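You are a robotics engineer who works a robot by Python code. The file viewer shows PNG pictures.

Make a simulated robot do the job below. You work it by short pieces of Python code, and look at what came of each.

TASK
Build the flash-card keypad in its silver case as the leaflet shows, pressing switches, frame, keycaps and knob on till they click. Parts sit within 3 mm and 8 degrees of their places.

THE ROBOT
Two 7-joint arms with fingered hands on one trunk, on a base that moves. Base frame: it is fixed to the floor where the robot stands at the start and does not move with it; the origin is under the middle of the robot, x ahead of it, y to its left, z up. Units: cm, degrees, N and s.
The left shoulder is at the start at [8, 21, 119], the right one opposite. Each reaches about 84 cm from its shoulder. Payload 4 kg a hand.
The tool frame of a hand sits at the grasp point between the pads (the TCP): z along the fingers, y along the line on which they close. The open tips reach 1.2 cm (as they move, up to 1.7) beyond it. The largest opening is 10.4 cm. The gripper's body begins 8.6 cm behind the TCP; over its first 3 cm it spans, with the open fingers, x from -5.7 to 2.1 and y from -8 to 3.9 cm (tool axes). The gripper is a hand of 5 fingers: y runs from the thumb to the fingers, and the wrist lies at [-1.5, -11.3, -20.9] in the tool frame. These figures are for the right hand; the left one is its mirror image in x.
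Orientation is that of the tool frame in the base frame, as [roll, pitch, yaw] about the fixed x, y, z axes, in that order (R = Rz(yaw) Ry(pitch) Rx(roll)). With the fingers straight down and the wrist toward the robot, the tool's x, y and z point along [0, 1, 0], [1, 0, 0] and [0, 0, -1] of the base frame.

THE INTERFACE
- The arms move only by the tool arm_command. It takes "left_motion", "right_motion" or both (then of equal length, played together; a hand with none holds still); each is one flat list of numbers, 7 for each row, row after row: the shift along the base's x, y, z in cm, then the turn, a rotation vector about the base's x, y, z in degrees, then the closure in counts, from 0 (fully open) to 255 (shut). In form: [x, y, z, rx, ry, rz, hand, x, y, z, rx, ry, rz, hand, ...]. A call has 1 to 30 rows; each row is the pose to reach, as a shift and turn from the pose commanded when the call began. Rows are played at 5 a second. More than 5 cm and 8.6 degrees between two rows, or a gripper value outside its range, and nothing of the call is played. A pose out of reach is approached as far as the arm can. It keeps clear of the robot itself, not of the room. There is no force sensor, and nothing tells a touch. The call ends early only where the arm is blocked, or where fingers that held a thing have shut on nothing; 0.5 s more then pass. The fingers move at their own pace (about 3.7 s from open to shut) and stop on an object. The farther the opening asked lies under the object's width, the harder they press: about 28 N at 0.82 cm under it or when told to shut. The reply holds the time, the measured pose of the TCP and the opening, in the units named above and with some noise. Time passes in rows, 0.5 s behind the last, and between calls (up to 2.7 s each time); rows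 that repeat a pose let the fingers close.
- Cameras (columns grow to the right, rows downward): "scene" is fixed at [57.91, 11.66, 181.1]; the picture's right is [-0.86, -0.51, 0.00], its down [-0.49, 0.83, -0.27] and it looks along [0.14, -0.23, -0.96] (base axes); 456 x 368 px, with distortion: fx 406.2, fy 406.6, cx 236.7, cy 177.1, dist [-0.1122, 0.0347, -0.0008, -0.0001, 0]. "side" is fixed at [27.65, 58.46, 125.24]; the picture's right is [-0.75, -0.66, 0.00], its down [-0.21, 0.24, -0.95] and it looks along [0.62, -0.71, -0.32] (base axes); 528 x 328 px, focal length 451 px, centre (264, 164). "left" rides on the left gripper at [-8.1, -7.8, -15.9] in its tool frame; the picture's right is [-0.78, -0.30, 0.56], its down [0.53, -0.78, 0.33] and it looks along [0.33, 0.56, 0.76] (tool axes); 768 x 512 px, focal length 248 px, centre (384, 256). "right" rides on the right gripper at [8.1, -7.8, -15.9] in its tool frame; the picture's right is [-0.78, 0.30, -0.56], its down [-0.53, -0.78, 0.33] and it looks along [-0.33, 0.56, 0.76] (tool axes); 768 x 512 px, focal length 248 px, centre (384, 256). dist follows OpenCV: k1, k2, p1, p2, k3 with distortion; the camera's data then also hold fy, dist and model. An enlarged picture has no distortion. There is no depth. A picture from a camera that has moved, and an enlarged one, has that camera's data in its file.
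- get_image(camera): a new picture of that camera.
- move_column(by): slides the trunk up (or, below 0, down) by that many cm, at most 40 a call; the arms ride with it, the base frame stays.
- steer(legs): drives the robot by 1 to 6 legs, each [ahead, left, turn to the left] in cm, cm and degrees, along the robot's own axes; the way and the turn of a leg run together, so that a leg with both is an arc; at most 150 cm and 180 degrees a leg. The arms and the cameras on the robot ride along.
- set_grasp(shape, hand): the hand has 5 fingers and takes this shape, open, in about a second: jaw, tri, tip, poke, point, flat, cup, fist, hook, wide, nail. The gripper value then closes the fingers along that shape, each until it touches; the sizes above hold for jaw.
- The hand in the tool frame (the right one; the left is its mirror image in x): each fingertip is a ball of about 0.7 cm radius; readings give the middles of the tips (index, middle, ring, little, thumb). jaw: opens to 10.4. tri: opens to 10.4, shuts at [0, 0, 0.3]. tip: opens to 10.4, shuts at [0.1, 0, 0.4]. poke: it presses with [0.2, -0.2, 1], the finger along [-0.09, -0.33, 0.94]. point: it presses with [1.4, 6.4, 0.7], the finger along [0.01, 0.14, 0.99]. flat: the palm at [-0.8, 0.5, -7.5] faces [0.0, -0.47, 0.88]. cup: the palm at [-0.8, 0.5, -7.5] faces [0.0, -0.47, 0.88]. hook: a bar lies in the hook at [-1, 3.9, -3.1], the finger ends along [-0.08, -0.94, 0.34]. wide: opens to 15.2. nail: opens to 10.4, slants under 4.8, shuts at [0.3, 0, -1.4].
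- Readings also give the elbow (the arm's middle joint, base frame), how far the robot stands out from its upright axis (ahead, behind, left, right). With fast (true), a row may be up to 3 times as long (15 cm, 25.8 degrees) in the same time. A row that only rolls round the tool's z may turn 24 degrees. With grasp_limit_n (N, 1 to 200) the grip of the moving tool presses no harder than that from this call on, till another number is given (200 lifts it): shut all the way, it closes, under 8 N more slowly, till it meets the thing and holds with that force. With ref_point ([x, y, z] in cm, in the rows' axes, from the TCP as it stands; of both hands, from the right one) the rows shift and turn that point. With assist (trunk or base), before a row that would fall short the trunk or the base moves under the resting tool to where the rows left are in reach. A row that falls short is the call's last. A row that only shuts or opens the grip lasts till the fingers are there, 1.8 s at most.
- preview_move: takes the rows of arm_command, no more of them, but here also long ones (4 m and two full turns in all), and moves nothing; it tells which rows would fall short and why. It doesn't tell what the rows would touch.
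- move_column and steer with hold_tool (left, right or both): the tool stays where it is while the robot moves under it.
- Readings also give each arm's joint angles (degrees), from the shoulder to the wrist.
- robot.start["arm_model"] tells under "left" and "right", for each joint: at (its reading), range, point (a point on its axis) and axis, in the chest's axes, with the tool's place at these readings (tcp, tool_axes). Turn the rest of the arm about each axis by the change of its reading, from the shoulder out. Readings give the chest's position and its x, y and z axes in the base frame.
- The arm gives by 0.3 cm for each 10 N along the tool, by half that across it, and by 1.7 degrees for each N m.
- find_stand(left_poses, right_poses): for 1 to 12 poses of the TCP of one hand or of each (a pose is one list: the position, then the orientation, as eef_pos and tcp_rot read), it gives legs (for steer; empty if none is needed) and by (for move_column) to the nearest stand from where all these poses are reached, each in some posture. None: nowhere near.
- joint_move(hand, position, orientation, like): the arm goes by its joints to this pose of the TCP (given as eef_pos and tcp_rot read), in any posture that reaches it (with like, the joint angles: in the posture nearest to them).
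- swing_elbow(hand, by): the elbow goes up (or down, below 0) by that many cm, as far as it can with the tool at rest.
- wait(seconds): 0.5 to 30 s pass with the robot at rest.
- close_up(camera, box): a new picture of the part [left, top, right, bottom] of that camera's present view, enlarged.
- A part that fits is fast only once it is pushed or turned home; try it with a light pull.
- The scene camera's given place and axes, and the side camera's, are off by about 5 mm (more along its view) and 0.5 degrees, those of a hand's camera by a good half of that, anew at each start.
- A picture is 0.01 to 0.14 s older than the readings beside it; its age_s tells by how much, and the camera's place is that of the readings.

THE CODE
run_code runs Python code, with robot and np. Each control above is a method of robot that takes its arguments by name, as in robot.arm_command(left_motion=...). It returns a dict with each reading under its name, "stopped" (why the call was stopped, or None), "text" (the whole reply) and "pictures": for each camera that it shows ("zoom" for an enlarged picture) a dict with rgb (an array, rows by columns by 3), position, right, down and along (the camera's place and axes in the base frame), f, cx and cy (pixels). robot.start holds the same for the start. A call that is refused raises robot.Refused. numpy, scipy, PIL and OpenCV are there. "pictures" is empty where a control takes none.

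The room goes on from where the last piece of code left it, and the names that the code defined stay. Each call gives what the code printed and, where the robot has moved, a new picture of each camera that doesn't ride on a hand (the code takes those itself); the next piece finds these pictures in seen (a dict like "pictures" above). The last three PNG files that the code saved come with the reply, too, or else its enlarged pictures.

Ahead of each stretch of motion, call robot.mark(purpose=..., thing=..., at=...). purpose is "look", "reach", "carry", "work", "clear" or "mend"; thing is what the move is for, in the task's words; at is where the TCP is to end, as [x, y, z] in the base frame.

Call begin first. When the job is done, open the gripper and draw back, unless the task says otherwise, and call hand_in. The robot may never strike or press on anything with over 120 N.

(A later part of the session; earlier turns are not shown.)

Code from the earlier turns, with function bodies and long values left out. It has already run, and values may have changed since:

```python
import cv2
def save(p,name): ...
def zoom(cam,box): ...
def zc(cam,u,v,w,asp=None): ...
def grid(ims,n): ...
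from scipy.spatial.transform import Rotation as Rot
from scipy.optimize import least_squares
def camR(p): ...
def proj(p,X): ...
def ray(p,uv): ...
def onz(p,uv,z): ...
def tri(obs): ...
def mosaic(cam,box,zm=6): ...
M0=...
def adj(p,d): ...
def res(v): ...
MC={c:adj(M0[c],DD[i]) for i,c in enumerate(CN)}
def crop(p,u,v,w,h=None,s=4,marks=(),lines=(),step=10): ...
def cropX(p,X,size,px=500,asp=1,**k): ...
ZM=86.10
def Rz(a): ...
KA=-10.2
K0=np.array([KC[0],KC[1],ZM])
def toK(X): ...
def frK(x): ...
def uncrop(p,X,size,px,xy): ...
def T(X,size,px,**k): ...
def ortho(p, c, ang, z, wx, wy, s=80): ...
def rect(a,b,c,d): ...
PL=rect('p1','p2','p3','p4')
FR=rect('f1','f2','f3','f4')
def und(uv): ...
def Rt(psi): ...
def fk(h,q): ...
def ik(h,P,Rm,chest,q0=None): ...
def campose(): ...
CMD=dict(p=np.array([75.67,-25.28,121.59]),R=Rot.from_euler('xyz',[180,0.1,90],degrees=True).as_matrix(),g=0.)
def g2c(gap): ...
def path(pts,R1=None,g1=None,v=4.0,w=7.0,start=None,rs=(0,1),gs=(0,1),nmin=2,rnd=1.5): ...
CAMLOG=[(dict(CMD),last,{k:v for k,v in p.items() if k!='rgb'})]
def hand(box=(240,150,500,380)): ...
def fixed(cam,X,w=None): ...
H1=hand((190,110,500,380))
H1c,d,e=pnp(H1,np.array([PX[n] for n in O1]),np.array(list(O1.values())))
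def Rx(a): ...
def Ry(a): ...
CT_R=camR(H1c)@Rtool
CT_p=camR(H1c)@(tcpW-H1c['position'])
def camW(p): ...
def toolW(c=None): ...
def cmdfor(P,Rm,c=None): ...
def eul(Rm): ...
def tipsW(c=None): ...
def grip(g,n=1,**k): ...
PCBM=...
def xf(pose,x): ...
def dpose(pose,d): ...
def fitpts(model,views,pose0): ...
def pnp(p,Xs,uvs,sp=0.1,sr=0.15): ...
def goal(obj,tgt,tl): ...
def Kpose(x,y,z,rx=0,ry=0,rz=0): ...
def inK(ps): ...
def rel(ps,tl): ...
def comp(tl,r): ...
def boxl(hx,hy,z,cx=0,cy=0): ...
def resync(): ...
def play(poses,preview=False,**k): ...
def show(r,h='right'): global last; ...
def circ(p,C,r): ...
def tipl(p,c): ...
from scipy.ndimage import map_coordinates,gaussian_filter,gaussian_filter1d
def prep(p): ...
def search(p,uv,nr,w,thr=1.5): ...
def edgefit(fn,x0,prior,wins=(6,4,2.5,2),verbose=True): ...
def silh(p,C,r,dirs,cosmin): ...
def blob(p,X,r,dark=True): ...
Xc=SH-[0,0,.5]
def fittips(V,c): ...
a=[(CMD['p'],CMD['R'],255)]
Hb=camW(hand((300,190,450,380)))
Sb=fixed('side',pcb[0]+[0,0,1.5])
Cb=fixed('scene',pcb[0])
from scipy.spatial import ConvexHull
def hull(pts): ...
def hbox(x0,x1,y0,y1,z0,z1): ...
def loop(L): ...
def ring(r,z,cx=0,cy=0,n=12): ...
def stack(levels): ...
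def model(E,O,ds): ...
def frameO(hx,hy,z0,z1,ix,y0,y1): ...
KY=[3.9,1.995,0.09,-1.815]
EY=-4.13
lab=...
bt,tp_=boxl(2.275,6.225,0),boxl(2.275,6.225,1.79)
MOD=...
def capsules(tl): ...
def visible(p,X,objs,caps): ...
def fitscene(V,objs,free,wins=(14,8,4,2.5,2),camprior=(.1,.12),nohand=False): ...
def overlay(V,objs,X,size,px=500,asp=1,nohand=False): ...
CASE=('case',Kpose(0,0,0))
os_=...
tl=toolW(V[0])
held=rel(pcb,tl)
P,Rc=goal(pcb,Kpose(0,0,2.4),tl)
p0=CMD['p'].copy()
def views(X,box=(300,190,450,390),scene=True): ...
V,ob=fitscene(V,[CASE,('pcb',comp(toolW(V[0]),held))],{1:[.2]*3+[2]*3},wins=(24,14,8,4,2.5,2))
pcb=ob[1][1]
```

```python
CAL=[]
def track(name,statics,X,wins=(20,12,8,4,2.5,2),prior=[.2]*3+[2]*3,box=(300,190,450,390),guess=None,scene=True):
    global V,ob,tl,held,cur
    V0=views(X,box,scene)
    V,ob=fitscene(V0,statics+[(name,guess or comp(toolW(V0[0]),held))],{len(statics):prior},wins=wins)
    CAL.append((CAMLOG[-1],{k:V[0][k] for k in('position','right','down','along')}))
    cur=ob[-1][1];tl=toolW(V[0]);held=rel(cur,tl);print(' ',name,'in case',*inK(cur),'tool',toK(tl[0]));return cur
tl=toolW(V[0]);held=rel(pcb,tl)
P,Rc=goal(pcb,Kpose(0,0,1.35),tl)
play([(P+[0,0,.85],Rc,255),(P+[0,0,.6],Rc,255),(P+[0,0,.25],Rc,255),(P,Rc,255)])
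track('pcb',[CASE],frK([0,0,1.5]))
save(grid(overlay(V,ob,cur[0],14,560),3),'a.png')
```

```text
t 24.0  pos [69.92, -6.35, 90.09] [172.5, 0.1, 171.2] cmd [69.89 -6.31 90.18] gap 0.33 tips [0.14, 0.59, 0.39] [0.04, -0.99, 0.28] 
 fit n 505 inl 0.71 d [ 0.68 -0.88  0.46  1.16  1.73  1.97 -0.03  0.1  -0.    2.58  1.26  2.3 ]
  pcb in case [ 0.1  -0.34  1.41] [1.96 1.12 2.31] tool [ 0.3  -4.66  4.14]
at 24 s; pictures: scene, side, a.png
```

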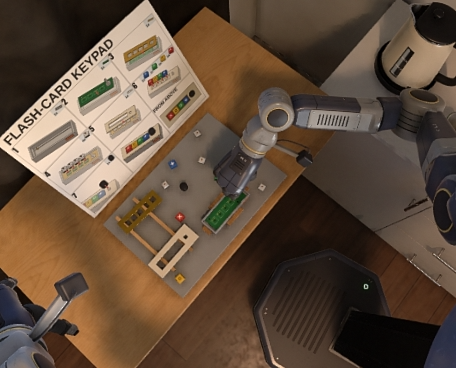

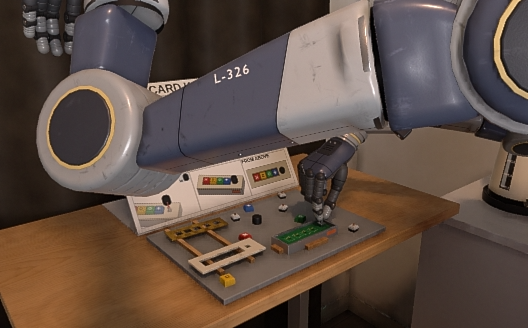

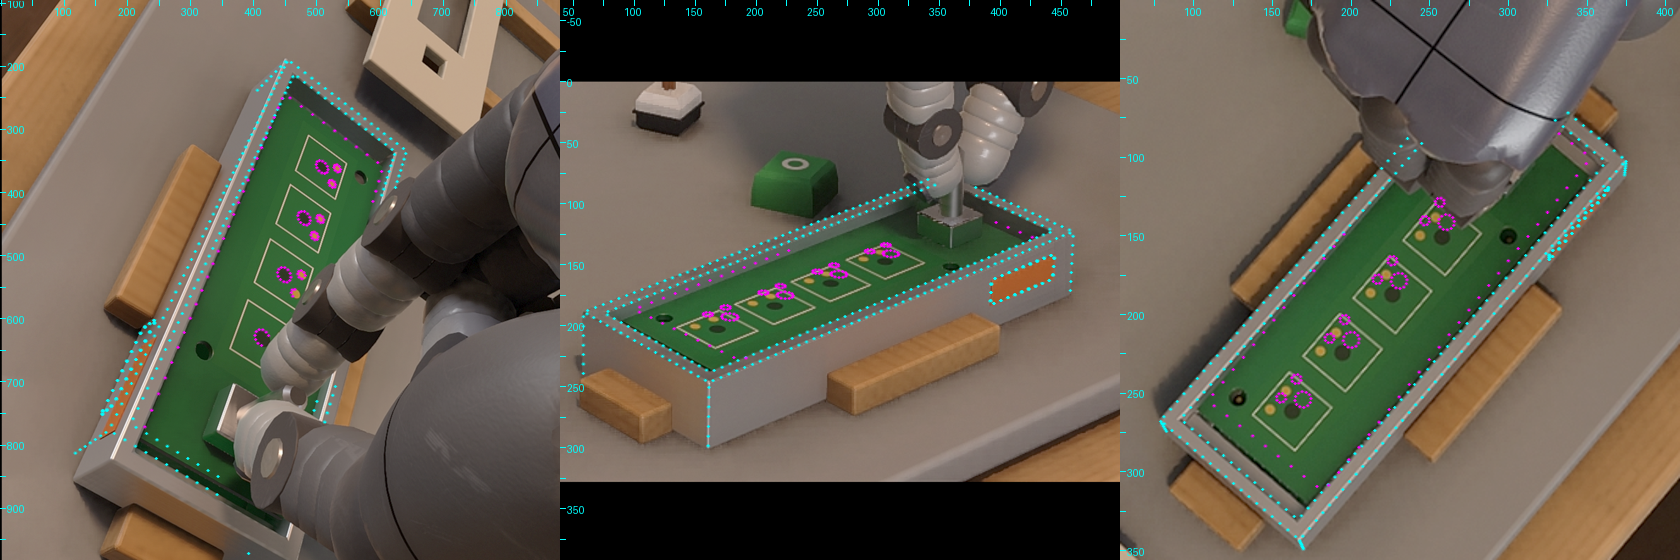

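```python
CAL.clear()
def edgefit(fn,x0,prior,wins=(6,4,2.5,2),verbose=True):
    x=np.array(x0,float);prior=np.asarray(prior,float)
    for w in wins:
        ob=[(search(p,uv,nr,w if p.get('cam')=='right' else max(2,w/2.3)),nr) for p,uv,nr in fn(x)];c=max(0.6,w/5)
        def raw(x): return np.concatenate([((uv-q)*nr).sum(1)[ok] for (p,uv,_),((q,ok),nr) in zip(fn(x),ob)])
        def f(x):
            r=raw(x);return np.r_[np.sign(r)*np.sqrt(np.log1p((r/c)**2)),(x-x0)/prior*1.5]
        x=least_squares(f,x).x
    r=raw(x)
    if verbose: print(' fit n',len(r),'inl',(np.abs(r)<1).mean().round(2),'d',x)
    return x
g_prev=CAMLOG[-2][2];g_b=CAMLOG[-3][2]
PAIRS=[(M0['right'],MC['right']),(H1,H1c),(g_b,adj(camW(g_b),np.array([0.13,0.08,0.12,-0.07,0.18,0.17]))),(g_prev,adj(camW(g_prev),np.array([0.07,0.07,-0.18,0.51,0.31,0.24]))),(CAMLOG[4][2],adj(camW(CAMLOG[4][2]),np.array([0.02,0.01,-0.07,0.04,0.11,0.04]))),(CAMLOG[5][2],adj(camW(CAMLOG[5][2]),np.array([0.11,0.15,0.03,0.06,-0.01,0.04])))]
def camW(p,x=None):
    x=HE if x is None else x;Rw=Rot.from_rotvec(np.radians(x[3:6])).as_matrix();Rm=Rot.from_rotvec(np.radians(x[9:12])).as_matrix()
    q=dict(p);q['position']=K0+x[:3]+Rw@(p['position']+camR(p).T@x[6:9]-K0);q['right'],q['down'],q['along']=Rm@camR(p)@Rw.T;return q
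def handeye():
    global HE
    def f(x):
        o=[]
        for g,c in PAIRS:
            a,b=toolW(camW(g,x)),toolW(c);o+=[(a[0]-b[0])/.07,np.degrees(Rot.from_matrix(a[1]@b[1].T).as_rotvec())/.1]
        return np.r_[np.ravel(o),x/.3]
    s=least_squares(f,np.zeros(12),loss='soft_l1');HE=s.x;print('HE',HE,'rms',np.sqrt(np.mean(s.fun[:-12]**2)).round(2))
handeye()
def coarse(p,objs,idx,caps,rng=16):
    g=prep(p);gy,gx=np.gradient(gaussian_filter(g,(1,1,0)),axis=(0,1));U=[];N=[]
    for i in idx:
        m,ps=objs[i];P=MOD[m]['P'];v=visible(p,xf(ps,P),objs,caps);uv=proj(p,xf(ps,P[v]));tg=proj(p,xf(ps,P[v]+.01*MOD[m]['T'][v]))-uv;tg/=np.linalg.norm(tg,axis=1,keepdims=True);U.append(uv);N.append(tg[:,::-1]*[1,-1])
    U=np.concatenate(U);N=np.concatenate(N);k=(U>rng+1).all(1)&(U<np.array(g.shape[1::-1])-rng-2).all(1);U=U[k].astype(int);N=N[k]
    if len(U)<15: return np.zeros(2)
    best=max(((np.sqrt(np.linalg.norm(gx[U[:,1]+b,U[:,0]+a]*N[:,:1]+gy[U[:,1]+b,U[:,0]+a]*N[:,1:],axis=1)).mean()*(1-.1*(a*a+b*b)/rng**2),a,b) for a in range(-rng,rng+1) for b in range(-rng,rng+1)))
    return np.array(best[1:],float)
def solve(V0,statics,name=None,guess=None,prior=[.15]*3+[2]*3,wins=(8,5,3,2),rng=14):
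    H=V0[0];tl=toolW(H);caps=capsules(tl);n=len(statics)
    objs=statics+([(name,guess or comp(tl,held))] if name else [])
    def sh(d,X): return (d[0]*H['right']+d[1]*H['down'])*((X-H['position'])@H['along'])/H['f']
    d=coarse(H,objs,range(n),caps);H=adj(H,np.r_[-sh(d,tl[0]-[0,0,2]),0,0,0]);d2=None
    if name:
        ps=guess or comp(toolW(H),held);objs[-1]=(name,ps);d2=coarse(H,objs,[n],capsules(toolW(H)),rng);objs[-1]=(name,(ps[0]+sh(d2,ps[0]),ps[1]))
    print(' coarse',d,d2,end='')
    return fitscene([H]+V0[1:],objs,{n:prior} if name else {},wins=wins)
def track(name,statics,X,box=(300,190,450,390),scene=True,**k):
    global V,ob,tl,held,cur,V0
    V0=views(X,box,scene);V,ob=solve(V0,statics,name,**k);tl=toolW(V[0])
    CAL.append((CAMLOG[-1],{k:V[0][k] for k in('position','right','down','along')}))
    if name: cur=ob[-1][1];held=rel(cur,tl);print(' ',name,'in case',*inK(cur),'tool',toK(tl[0]));return cur
    print('  tool',tl[0],eul(tl[1]),'in case',toK(tl[0]))
track('pcb',[CASE],frK([0,0,1.5]),guess=Kpose(0,0,1.35))
save(grid(overlay(V,ob,cur[0],14,560),3),'a.png')
```

```text
HE [-0.34  0.14 -0.04 -0.04  0.29  0.05 -0.03 -0.18  0.49 -0.46 -0.08  0.13] rms 1.06
 coarse [3. 8.] [1. 4.] fit n 707 inl 0.81 d [ 0.06  0.05 -0.03 -0.02  0.04  0.15 -0.01  0.06 -0.04  0.16  0.19  0.43]
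  pcb in case [0.03 0.02 1.3 ] [0.13 0.21 0.43] tool [ 0.16 -4.    3.75]
at 24 s; pictures: a.png
```

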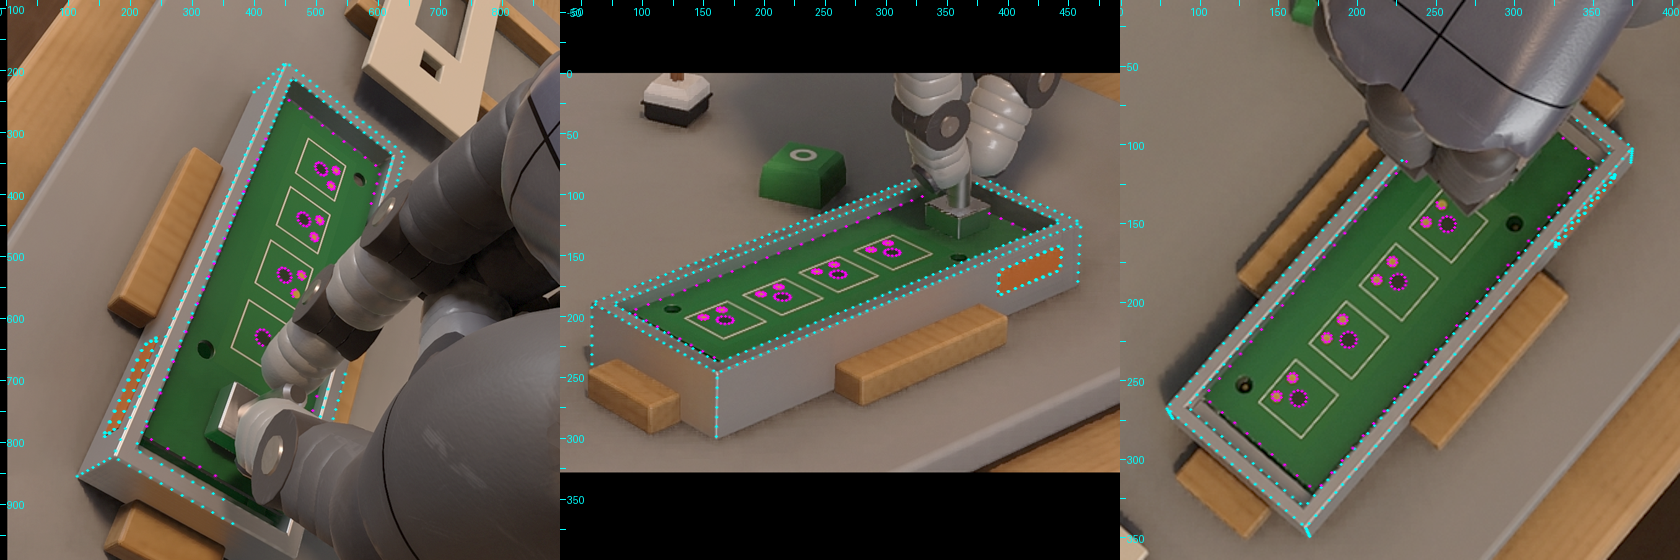

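```python
P,Rc=goal(cur,Kpose(0,0,0.58),tl)
play([(P+[0,0,.6],Rc,255),(P+[0,0,.4],Rc,255),(P+[0,0,.17],Rc,255),(P,Rc,255)])
track('pcb',[CASE],frK([0,0,1.5]))
save(grid(overlay(V,ob,cur[0]+[0,0,.5],14,560),3),'a.png')
```

```text
t 25.3  pos [69.82, -6.29, 89.33] [172.5, 0.2, 170.6] cmd [69.82 -6.31 89.47] gap 0.33 tips [0.14, 0.59, 0.39] [0.04, -0.99, 0.28] 
 coarse [ 9. 12.] [1. 0.] fit n 613 inl 0.88 d [ 0.02 -0.05  0.02  0.04  0.02  0.17 -0.03 -0.02  0.05 -0.22 -0.55  0.07]
  pcb in case [-0.05  0.08  0.61] [-0.01 -0.31 -0.28] tool [ 0.04 -3.92  3.03]
at 25 s; pictures: scene, side, a.png
```

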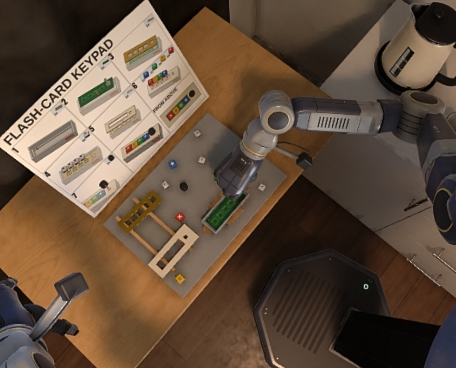

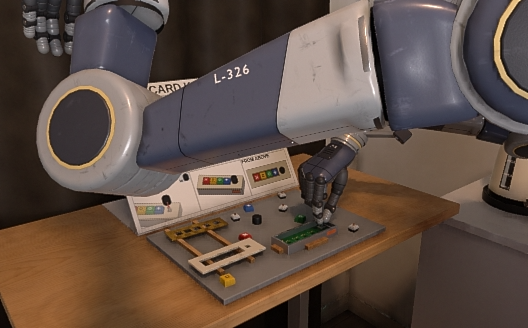

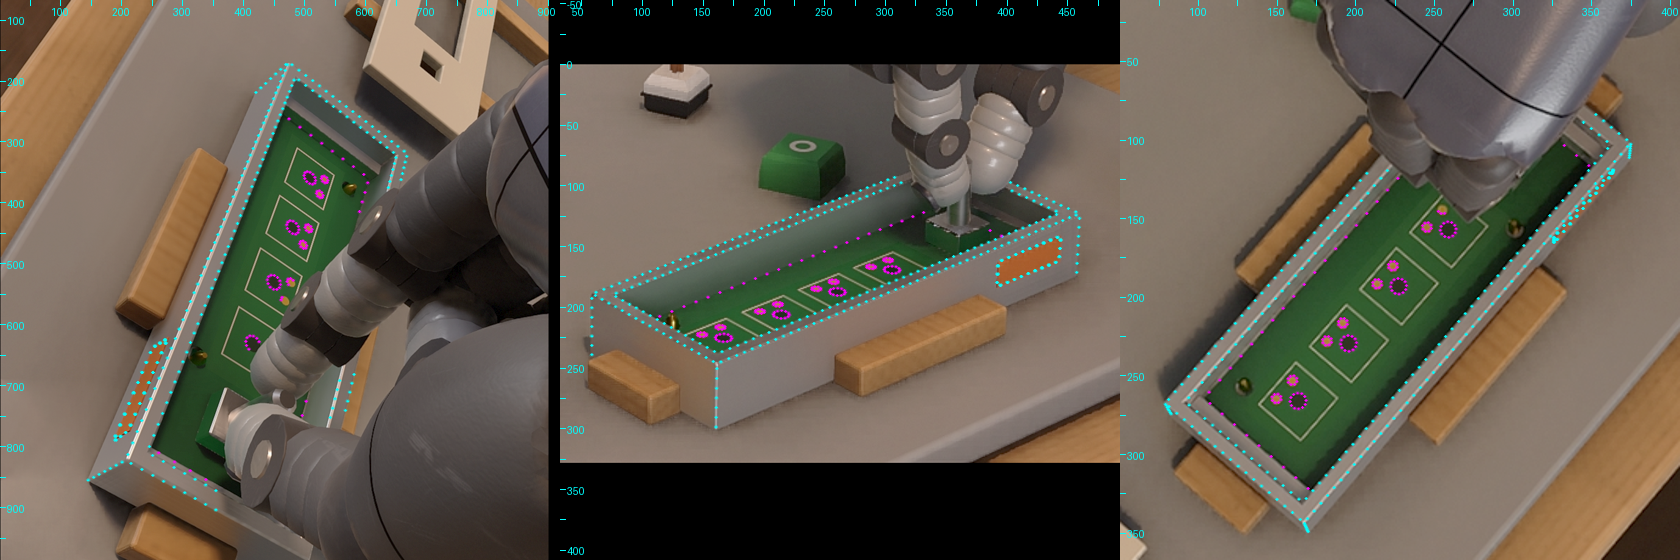

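```python
PCBP=('pcb',cur)
PAIRS+=[(c[0][2],c[1]) for c in CAL[-2:]];handeye()
OFF=CMD['p']-tl[0];OFFR=CMD['R']@tl[1].T
robot.mark(purpose='clear',thing='circuit board',at=[float(x) for x in tl[0]+[0,0,3]])
a=[(CMD['p'],CMD['R'],g2c(1.3))]
play(a+[(CMD['p']+[0,0,.3],CMD['R'],g2c(1.4)),(CMD['p']+[0,0,1.3],CMD['R'],g2c(1.9)),(CMD['p']+[0,0,2.5],CMD['R'],g2c(2.4))])
plate=(np.r_[PL[0][:2],ZM+0.8]+Rz(PL[1])@[-0.01,0.04,0],Rz(PL[1]))
Pg=xf(plate,[0,1.4,0.075+0.33])
robot.mark(purpose='reach',thing='switch plate',at=[float(x) for x in Pg])
play(path([CMD['p']+[2,1.5,2.2],Pg+OFF+[0,0,6]],OFFR@Rt(PL[1]),g2c(10),v=3.5,w=8.3))
print(last['right_elbow'],last['right_joint angles'])
show(robot.set_grasp(shape='tri',hand='right'));CMD['g']=0.
print(last['right_fingertips'])
```

```text
HE [-0.45  0.14 -0.02 -0.07  0.31  0.03  0.01 -0.21  0.58 -0.53 -0.05  0.17] rms 1.0
t 27.2  pos [69.77, -6.3, 91.74] [172.6, 0.2, 170.6] cmd [69.82 -6.31 91.97] gap 2.47 tips [0.01, 1.88, 0.4] [0.01, -2.02, 0.33] 
t 31.5  pos [88.22, 9.92, 93.75] [179.2, 0.3, 75.9] cmd [88.05  9.87 93.65] gap 9.59 tips [0.05, 5.39, 0.46] [-0.01, -5.8, 0.18] 
[60.32, -14.08, 111.04] [-5.9, 66.3, -66.2, 55.4, 21.6, -81.0, 70.4]
t 32.4  pos [88.23, 9.91, 93.76] [179.2, 0.3, 75.9] cmd [88.05  9.87 93.65] gap 9.58 tips [0.93, 6.0, 0.37] [-0.02, -5.94, 0.02] [-0.86, 5.31, 0.46]
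[[0.93, 6.0, 0.37], [-0.86, 5.31, 0.46], [-2.46, -0.65, -5.61], [-3.62, -0.82, -6.2], [-0.02, -5.94, 0.02]]
at 33 s; pictures: scene, side
```

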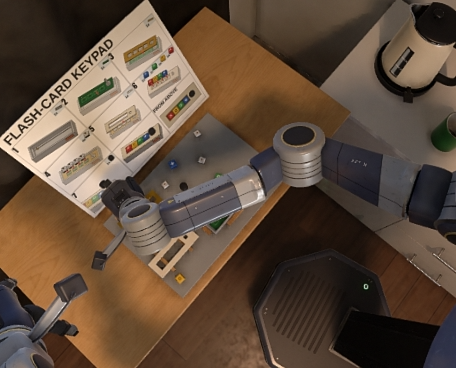

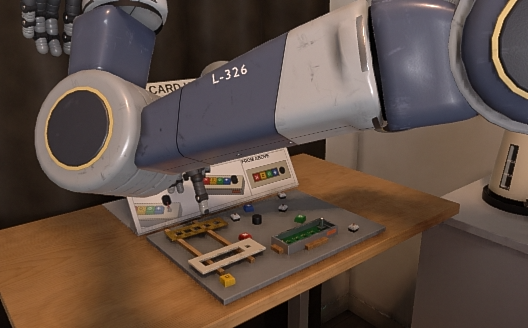

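```python
E=loop(boxl(1.835,5.8,.15))+sum([loop(boxl(.735,.735,.15,0,y)) for y in KY],[])+loop(boxl(.69,.69,.15,0,EY))
MOD['plate']=model(E,frameO(1.835,5.8,0,.15,.735,EY-.69,KY[0]+.735)+[hbox(-1,1,y-1.17,y-.735,0,.15) for y in KY[:3]]+[hbox(-1,1,EY+.69,KY[3]-.735,0,.15)],0.25)
E=loop(boxl(2.28,6.24,.3))+loop(boxl(2.28,6.24,0))+loop(boxl(1.07,3.93,.3,0,1.045))+loop(boxl(.47,.47,.3,0,EY))
MOD['frame']=model(E,frameO(2.28,6.24,0,.3,1.06,-2.88,4.97),0.25)
frame=(np.r_[FR[0][:2],ZM+1.05]+Rz(FR[1])@[0.01,0.04,0],Rz(FR[1]))
ST=[('plate',plate),('frame',frame)]
track(None,ST,plate[0],box=(270,220,450,420))
P,Rc=cmdfor(xf(plate,[0,1.1,0.075+0.33+1.5]),Rt(PL[1]),V[0])
play(path([P],Rc,g2c(4.8),v=2))
track(None,ST,plate[0],box=(270,220,450,420))
print((tipsW(V[0])[[0,1,4]]-plate[0])@plate[1])
save(grid(overlay(V[:2],ob,plate[0]+[0,0,.5],14,700),2),'a.png')
```

```text
coarse [-10.   9.] None fit n 219 inl 0.85 d [ 0.04 -0.02 -0.01  0.02  0.02 -0.08]
  tool [87.94  9.84 93.4 ] [179.32   0.54  75.83] in case [15.27 15.15  7.3 ]
t 39.5  pos [87.79, 9.71, 88.99] [179.8, 0.0, 75.7] cmd [87.84  9.68 89.05] gap 4.72 tips [0.89, 3.13, 0.46] [0.09, -2.93, 0.37] [-0.88, 3.2, 0.4]
 coarse [-12.  11.] None fit n 156 inl 0.88 d [ 0.03 -0.01 -0.02  0.06  0.02 -0.14]
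  tool [87.6   9.61 88.74] [179.79   0.17  75.75] in case [14.97 14.86  2.64]
[[ 3.02  1.91  1.39]
 [ 3.08  0.14  1.46]
 [-3.04  1.12  1.46]]
at 39 s; pictures: scene, side, a.png
```

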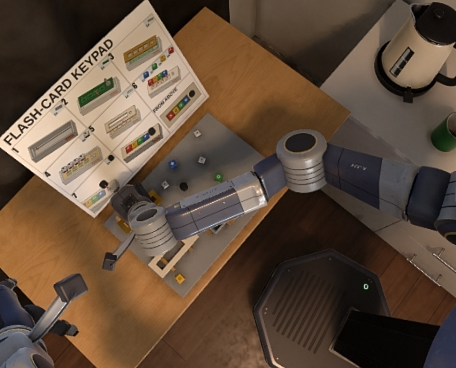

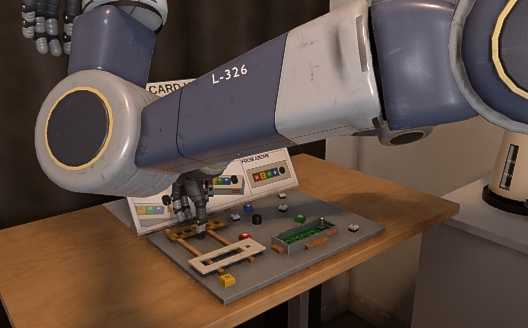

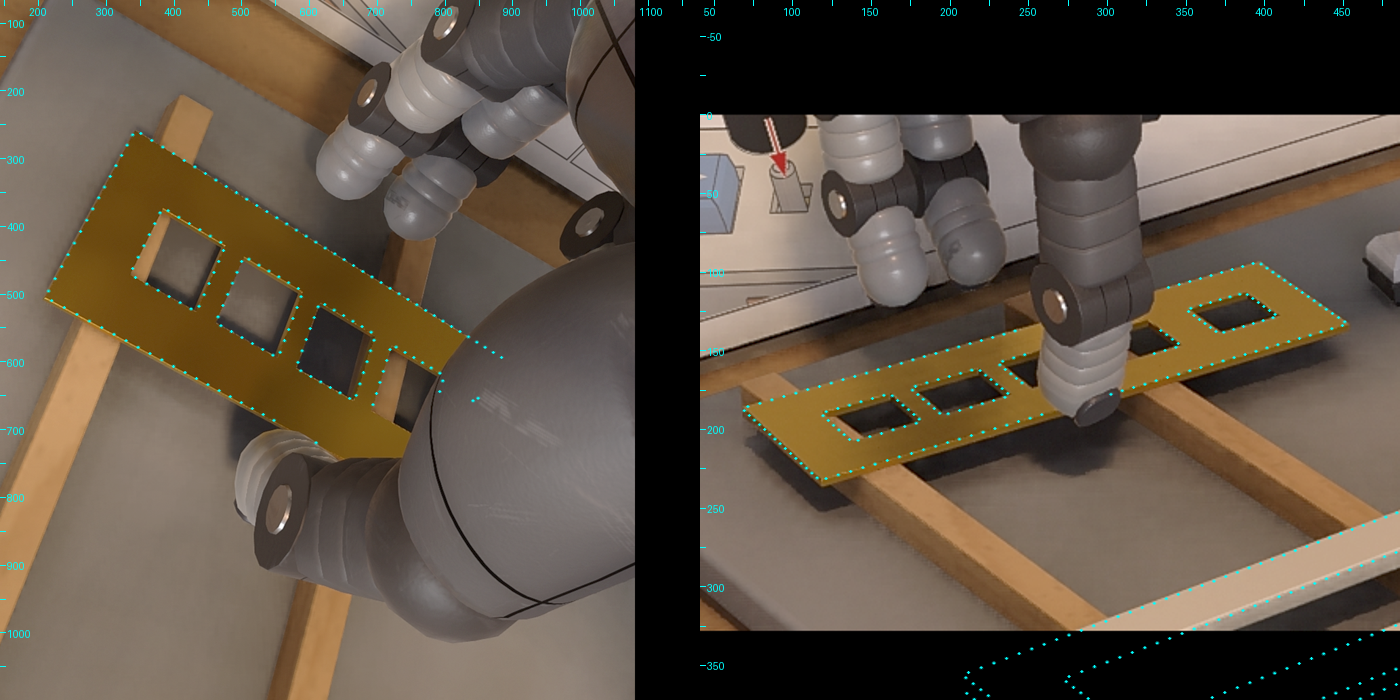

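```python
P=CMD['p']+[0,0,-1.39]+plate[1]@[0,0.05,0]
a=path([P],v=0.7)
play(a+[(P,CMD['R'],255)]*2,grasp_limit_n=7)
track('plate',[('frame',frame)],plate[0],box=(270,220,450,440),guess=plate,scene=False)
print((cur[0]-plate[0])@plate[1],eul(plate[1].T@cur[1]));print((tipsW(V[0])[[0,1,4]]-cur[0])@cur[1])
save(grid(overlay(V[:2],ob,plate[0]+[0,0,.5],14,650),2),'a.png')
```

```text
t 41.9  pos [88.02, 9.78, 87.56] [-179.9, -0.2, 75.9] cmd [87.85  9.73 87.66] gap 3.1 tips [0.88, 2.18, 0.44] [0.03, -2.55, 0.28] [-0.89, 2.33, 0.44]
 coarse [0. 0.] [-12.  -5.] fit n 180 inl 0.89 d [-0.05 -0.07  0.01 -0.01  0.02 -0.04 -0.07 -0.09 -0.01  0.12 -0.42  0.34]
  plate in case [14.98 13.89  0.72] [ 0.22 -0.38 -3.55] tool [14.62 14.96  1.18]
[-0.04  0.06 -0.08] [ 0.22 -0.38  0.34]
[[ 1.76  1.91 -0.01]
 [ 1.9   0.14  0.  ]
 [-2.97  1.1   0.21]]
at 42 s; pictures: scene, side, a.png
```

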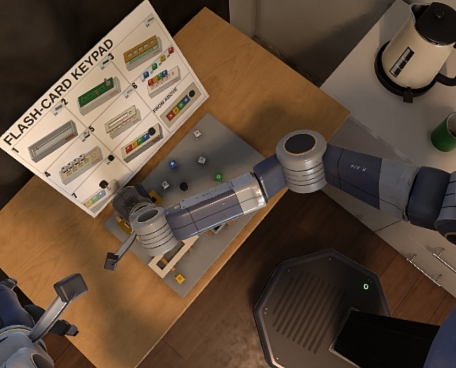

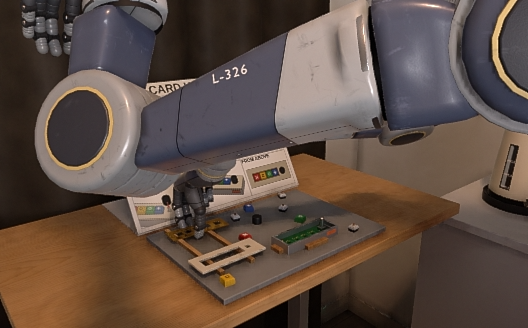

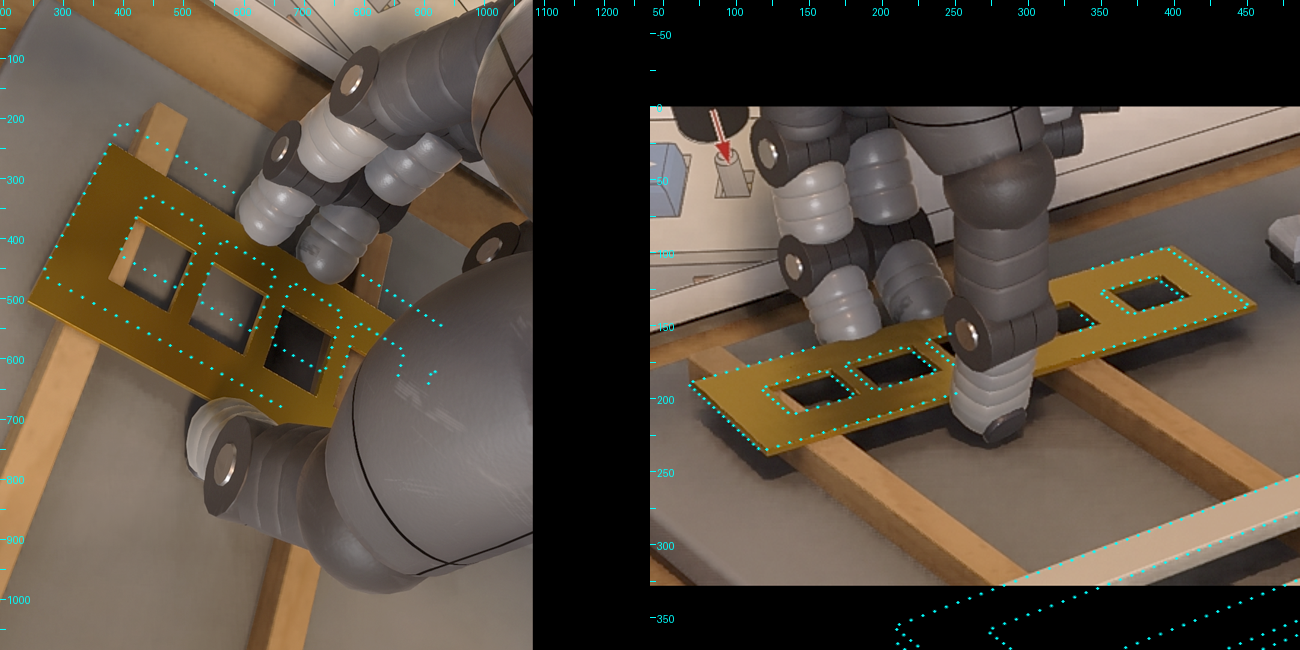

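```python
CAL.pop();PAIRS+=[(c[0][2],c[1]) for c in CAL[-2:]];handeye()
def predtool(cmd=None):
    cmd=cmd or CMD;(c0,_,_),cam=CAL[-1];t0=toolW(cam)
    return (t0[0]+cmd['p']-c0['p'],cmd['R']@c0['R'].T@t0[1]),np.linalg.norm(cmd['p']-c0['p'])
def setcam(p,tl):
    q=dict(p);Rc=CT_R@tl[1].T;q['right'],q['down'],q['along']=Rc;q['position']=tl[0]-Rc.T@CT_p;return q
def views(X,box=(300,190,450,390),scene=True):
    h=hand(box);a=toolW(camW(h));b,d=predtool();w=np.clip(d/25,0.1,0.6)
    dr=Rot.from_matrix(a[1]@b[1].T).as_rotvec();print(' reading-pred',a[0]-b[0],np.degrees(dr))
    t=(b[0]+w*(a[0]-b[0]),Rot.from_rotvec(dr*min(1,w+.3)).as_matrix()@b[1])
    return [setcam(h,t),fixed('side',X)]+([fixed('scene',X)] if scene else [])
def coarse_(p,objs,idx,caps,rng=16,_c=coarse):
    return _c(p,objs,idx,caps,rng) if len(idx) else np.zeros(2)
coarse=coarse_
track('plate',[],plate[0],box=(270,220,450,440),guess=plate,scene=False,rng=30)
print((cur[0]-plate[0])@plate[1],eul(plate[1].T@cur[1]));print((tipsW(V[0])[[0,1,4]]-cur[0])@cur[1])
save(grid(overlay(V[:2],ob,plate[0]+[0,0,.5],14,600,.7),2),'a.png')
```

```text
HE [-0.41  0.09 -0.02 -0.03  0.29 -0.15  0.01 -0.26  0.58 -0.57  0.01  0.28] rms 0.96
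 reading-pred [-0.15  0.11 -0.04] [0.26 0.39 0.1 ]
 coarse [0. 0.] [-10.  17.] fit n 260 inl 0.93 d [-0.1  -0.08 -0.05  0.03  0.06 -0.11 -0.16 -0.03  0.08 -0.09 -0.24  0.1 ]
  plate in case [14.66 13.77  0.73] [-0.02 -0.25 -3.79] tool [14.84 14.81  1.19]
[-0.36 -0.09 -0.07] [-0.02 -0.25  0.1 ]
[[ 2.3   1.92  0.01]
 [ 2.44  0.15  0.01]
 [-2.43  1.1   0.19]]
at 42 s; pictures: a.png
```

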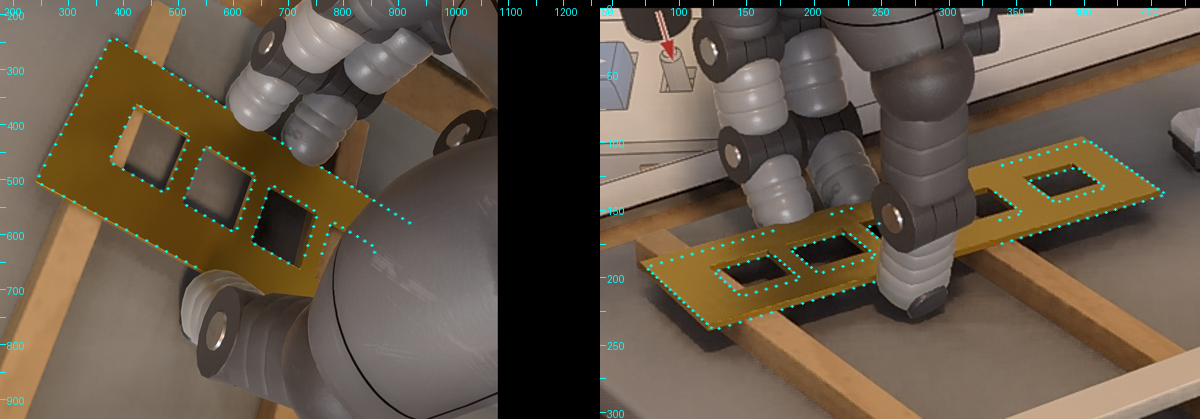

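```python
CAL.pop()
robot.mark(purpose='carry',thing='switch plate',at=[float(x) for x in frK([0.1,1,3.1])])
P,Rc=goal(cur,Kpose(0,-0.07,4.4,rx=11),tl);p0=CMD['p'].copy()
a=[(p0+[0,0,.3],CMD['R'],255),(p0+[0,0,1.0],CMD['R'],255)]
play(a+path([p0+[-.5,-.3,3.8],P+[1,1,.4],P],Rc,v=2.8,w=4,rs=(0.3,1),start=a[-1],rnd=2))
ST=[CASE,PCBP]
track('plate',ST,frK([0,0,3]),box=(270,220,450,440),scene=True,rng=25)
print((tipsW(V[0])[[0,1,4]]-cur[0])@cur[1])
save(grid(overlay(V,ob,frK([0,1,3]),14,620),3),'a.png')
```

```text
t 45.1  pos [71.06, -1.33, 91.39] [-179.6, -10.9, 79.6] cmd [70.89 -1.38 91.52] gap 2.56 tips [0.94, 1.91, 0.43] [-0.1, -2.09, 0.31] [-0.88, 1.98, 0.44]
 reading-pred [-0.04  0.08  0.09] [-0.24  0.31  0.  ]
 coarse [-1.  1.] [-9. 13.] fit n 307 inl 0.66 d [-0.01 -0.05 -0.04  0.1  -0.07  0.07 -0.01  0.   -0.02  0.39  1.06 -0.15]
  plate in case [-0.06  0.09  4.4 ] [10.86  1.11 -0.13] tool [0.26 1.01 5.14]
[[ 2.22  1.99  0.16]
 [ 2.29  0.17  0.16]
 [-1.78  0.94  0.23]]
at 45 s; pictures: scene, side, a.png
```

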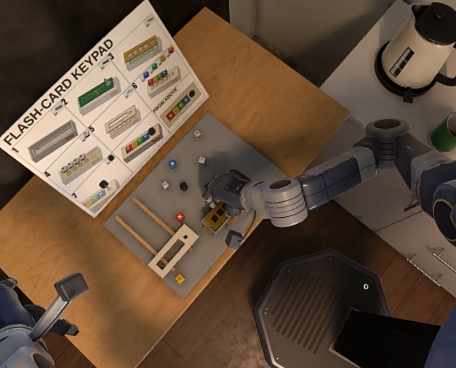

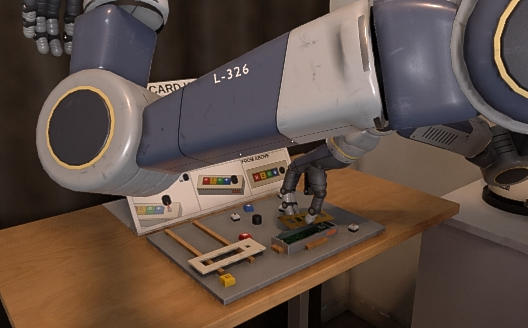

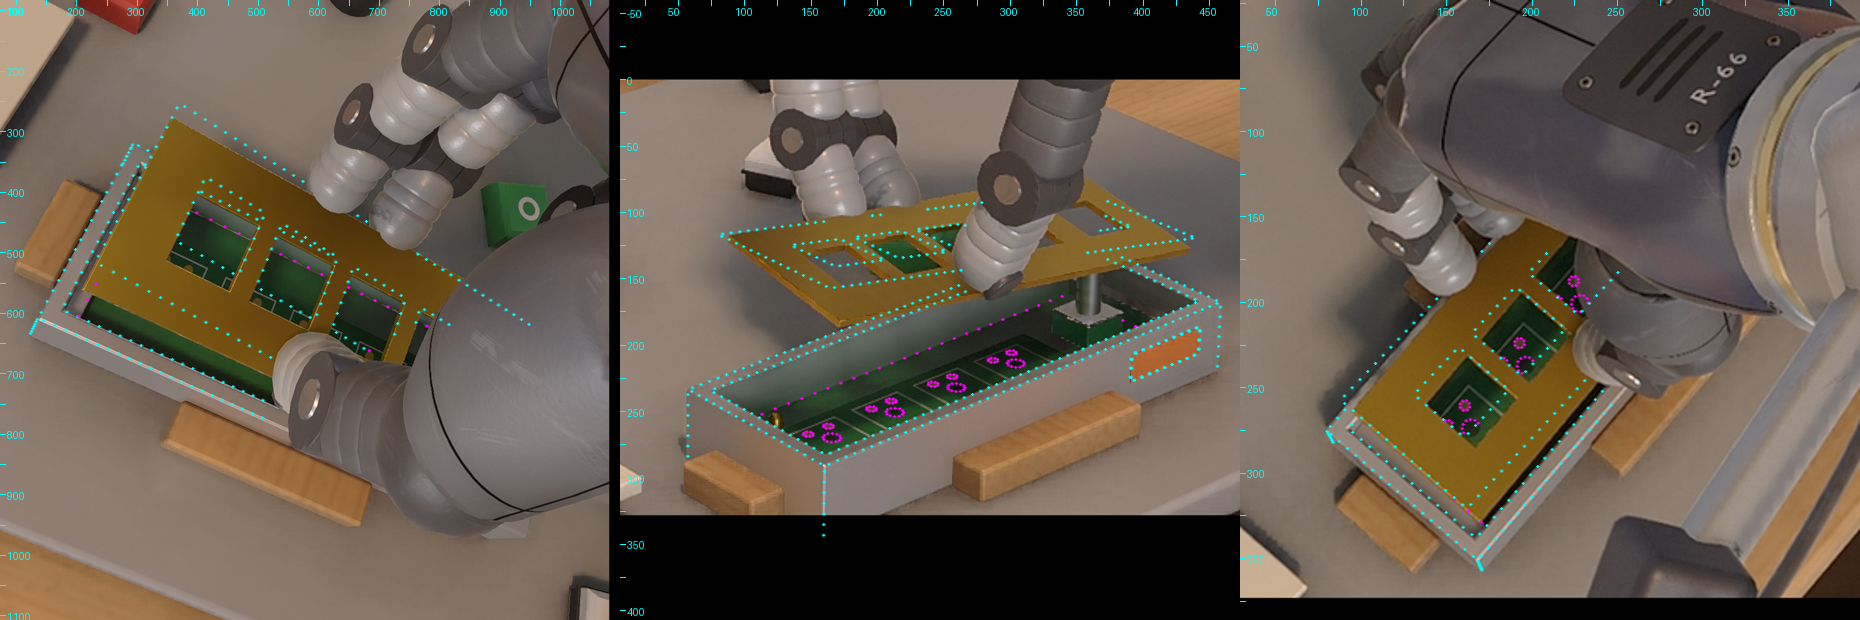

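```python
PLM=dict(p1=(1.835,-5.8,.15),p2=(-1.835,-5.8,.15),p3=(-1.835,5.8,.15),p4=(1.835,5.8,.15))
def clicks(M,V,X,size,px,obs,p0): return fitpts(M,[(p,{k:uncrop(p,X,size,px,v) for k,v in o.items()}) for p,o in zip(V,obs) if o],p0)
g=clicks(PLM,V,frK([0,1,3]),14,620,[dict(p4=(174,119),p3=(83,287)),dict(p4=(728,238),p3=(840,322),p2=(1192,246),p1=(1087,181)),dict(p4=(1356,415),p3=(1480,520))],cur)
CAL.pop()
track('plate',ST,frK([0,0,3]),box=(270,220,450,440),guess=g,rng=6)
print((tipsW(V[0])[[0,1,4]]-cur[0])@cur[1],toK(xf(cur,list(PLM.values()))))
save(grid(overlay(V,ob,frK([0,1,3]),14,500),3),'a.png')
save(grid([cropX(p,tipsW(V[0])[4],5,500) for p in V],3),'b.png')
```

```text
rms 1.84
 reading-pred [-0.04  0.08  0.09] [-0.24  0.31  0.  ]
 coarse [0. 2.] [ 0. -2.] fit n 522 inl 0.78 d [ 0.03 -0.01  0.02 -0.07  0.09  0.16  0.06 -0.01  0.06 -0.28 -1.94  0.88]
  plate in case [-0.13  0.04  4.28] [  9.5  -11.02   0.58] tool [0.26 1.02 5.2 ]
[[ 2.41  1.96 -0.13]
 [ 2.39  0.14 -0.18]
 [-1.54  1.1   0.75]] [[ 1.88 -5.68  3.84]
 [-1.72 -5.72  3.14]
 [-2.2   5.72  5.02]
 [ 1.4   5.75  5.72]]
at 45 s; pictures: a.png, b.png
```

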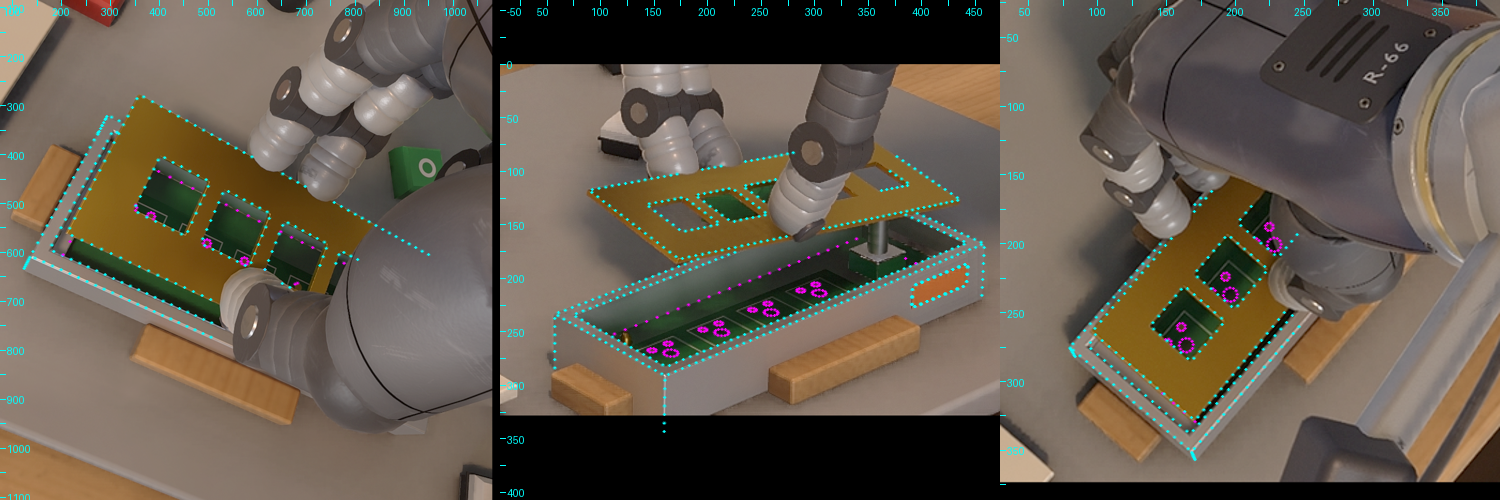

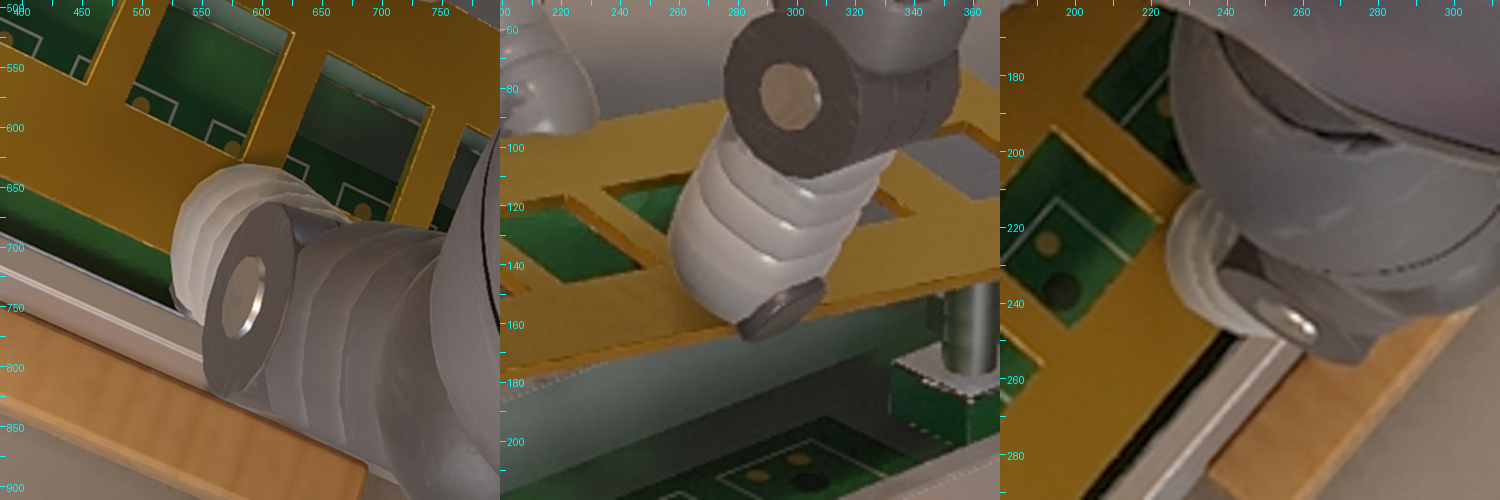

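```python
def PLt(z,y=-0.06): return (frK([0,y,z]),Rz(KA)@Rx(10.5)@Ry(-5))
P,Rc=goal(cur,PLt(3.1),tl)
play(path([P+[0,0,.7],P],Rc,v=.7,w=3,rs=(0,.7)))
track('plate',ST,frK([0,0,2.5]),box=(270,220,450,440),rng=20)
print((tipsW(V[0])[[0,1,4]]-cur[0])@cur[1],toK(xf(cur,list(PLM.values()))))
save(grid(overlay(V,ob,frK([0,1,2.5]),14,560),3),'a.png')
```

```text
t 47.0  pos [71.09, -1.47, 90.22] [-173.5, -11.8, 76.9] cmd [71.12 -1.55 90.31] gap 2.65 tips [0.94, 1.91, 0.43] [0.01, -2.07, 0.26] [-0.88, 1.98, 0.44]
 reading-pred [-0.1   0.11 -0.13] [ 0.21 -0.16 -0.21]
 coarse [ 2. -9.] [ 0. -5.] fit n 533 inl 0.87 d [-0.03  0.01  0.03  0.05 -0.1  -0.05 -0.04  0.03  0.01  0.46  0.4  -0.57]
  plate in case [-0.12 -0.03  3.06] [11.   -4.48 -1.6 ] tool [0.39 0.89 3.95]
[[ 2.38  1.96 -0.11]
 [ 2.38  0.14 -0.15]
 [-1.53  1.16  0.79]] [[ 1.63 -5.8   2.25]
 [-2.03 -5.7   1.96]
 [-1.89  5.68  4.17]
 [ 1.77  5.58  4.46]]
at 47 s; pictures: scene, side, a.png
```

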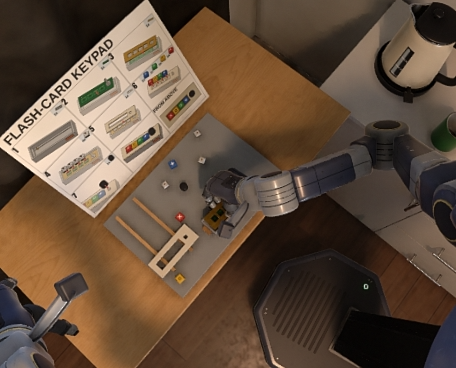

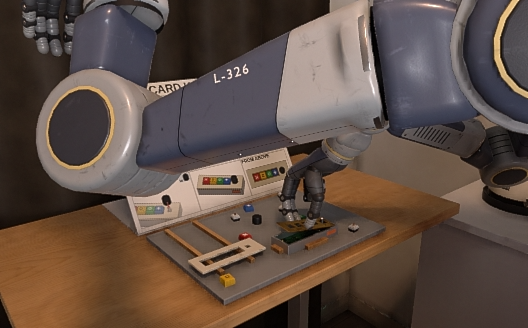

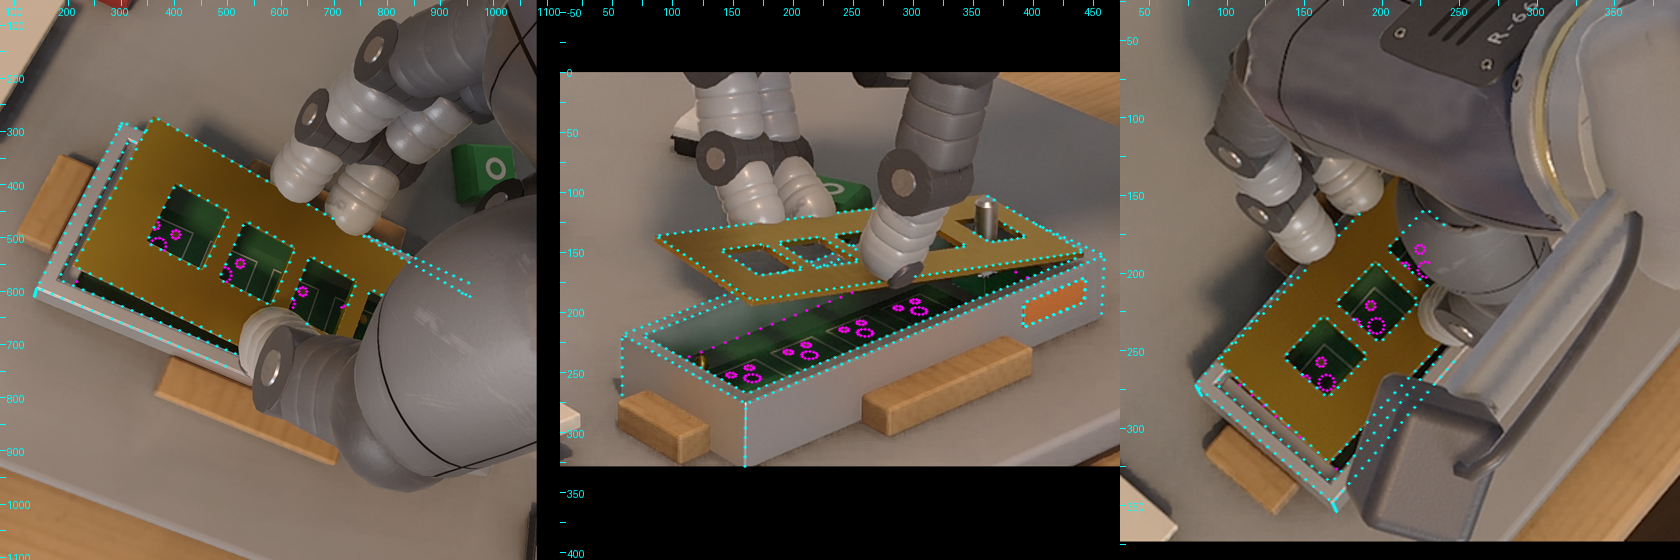

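```python
P,Rc=goal(cur,PLt(2.42,-0.05),tl);P=P+Rz(KA)@[0.02,0,0]
play([(P+[0,0,.66],Rc,255),(P+[0,0,.6],Rc,255),(P+[0,0,.3],Rc,255),(P,Rc,255)])
track('plate',ST,frK([0,0,2.5]),box=(270,220,450,440),rng=20)
print((tipsW(V[0])[[0,1,4]]-cur[0])@cur[1],toK(xf(cur,list(PLM.values()))),toK(tipsW(V[0])[[0,1,4]]))
save(grid(overlay(V,ob,frK([0,0.5,2.2]),14,560),3),'a.png')
```

```text
t 48.1  pos [71.35, -1.6, 89.48] [-173.7, -11.4, 77.5] cmd [71.24 -1.58 89.67] gap 2.65 tips [0.94, 1.91, 0.43] [0.01, -2.07, 0.26] [-0.88, 1.98, 0.44]
 reading-pred [0.05 0.03 0.04] [ 0.3   0.19 -0.23]
 coarse [-2. -1.] [ 0. -1.] fit n 520 inl 0.81 d [ 0.01  0.03 -0.02 -0.05 -0.02 -0.02 -0.03  0.04  0.1  -0.02  0.12 -0.14]
  plate in case [-0.01 -0.03  2.53] [10.6  -4.71 -1.15] tool [0.52 0.87 3.3 ]
[[ 2.4   1.91 -0.22]
 [ 2.41  0.09 -0.25]
 [-1.51  1.11  0.67]] [[ 1.78 -5.8   1.77]
 [-1.88 -5.72  1.46]
 [-1.82  5.68  3.59]
 [ 1.84  5.61  3.89]] [[ 2.41  1.84  2.87]
 [ 2.41  0.06  2.5 ]
 [-1.56  0.97  3.27]]
at 48 s; pictures: scene, side, a.png
```

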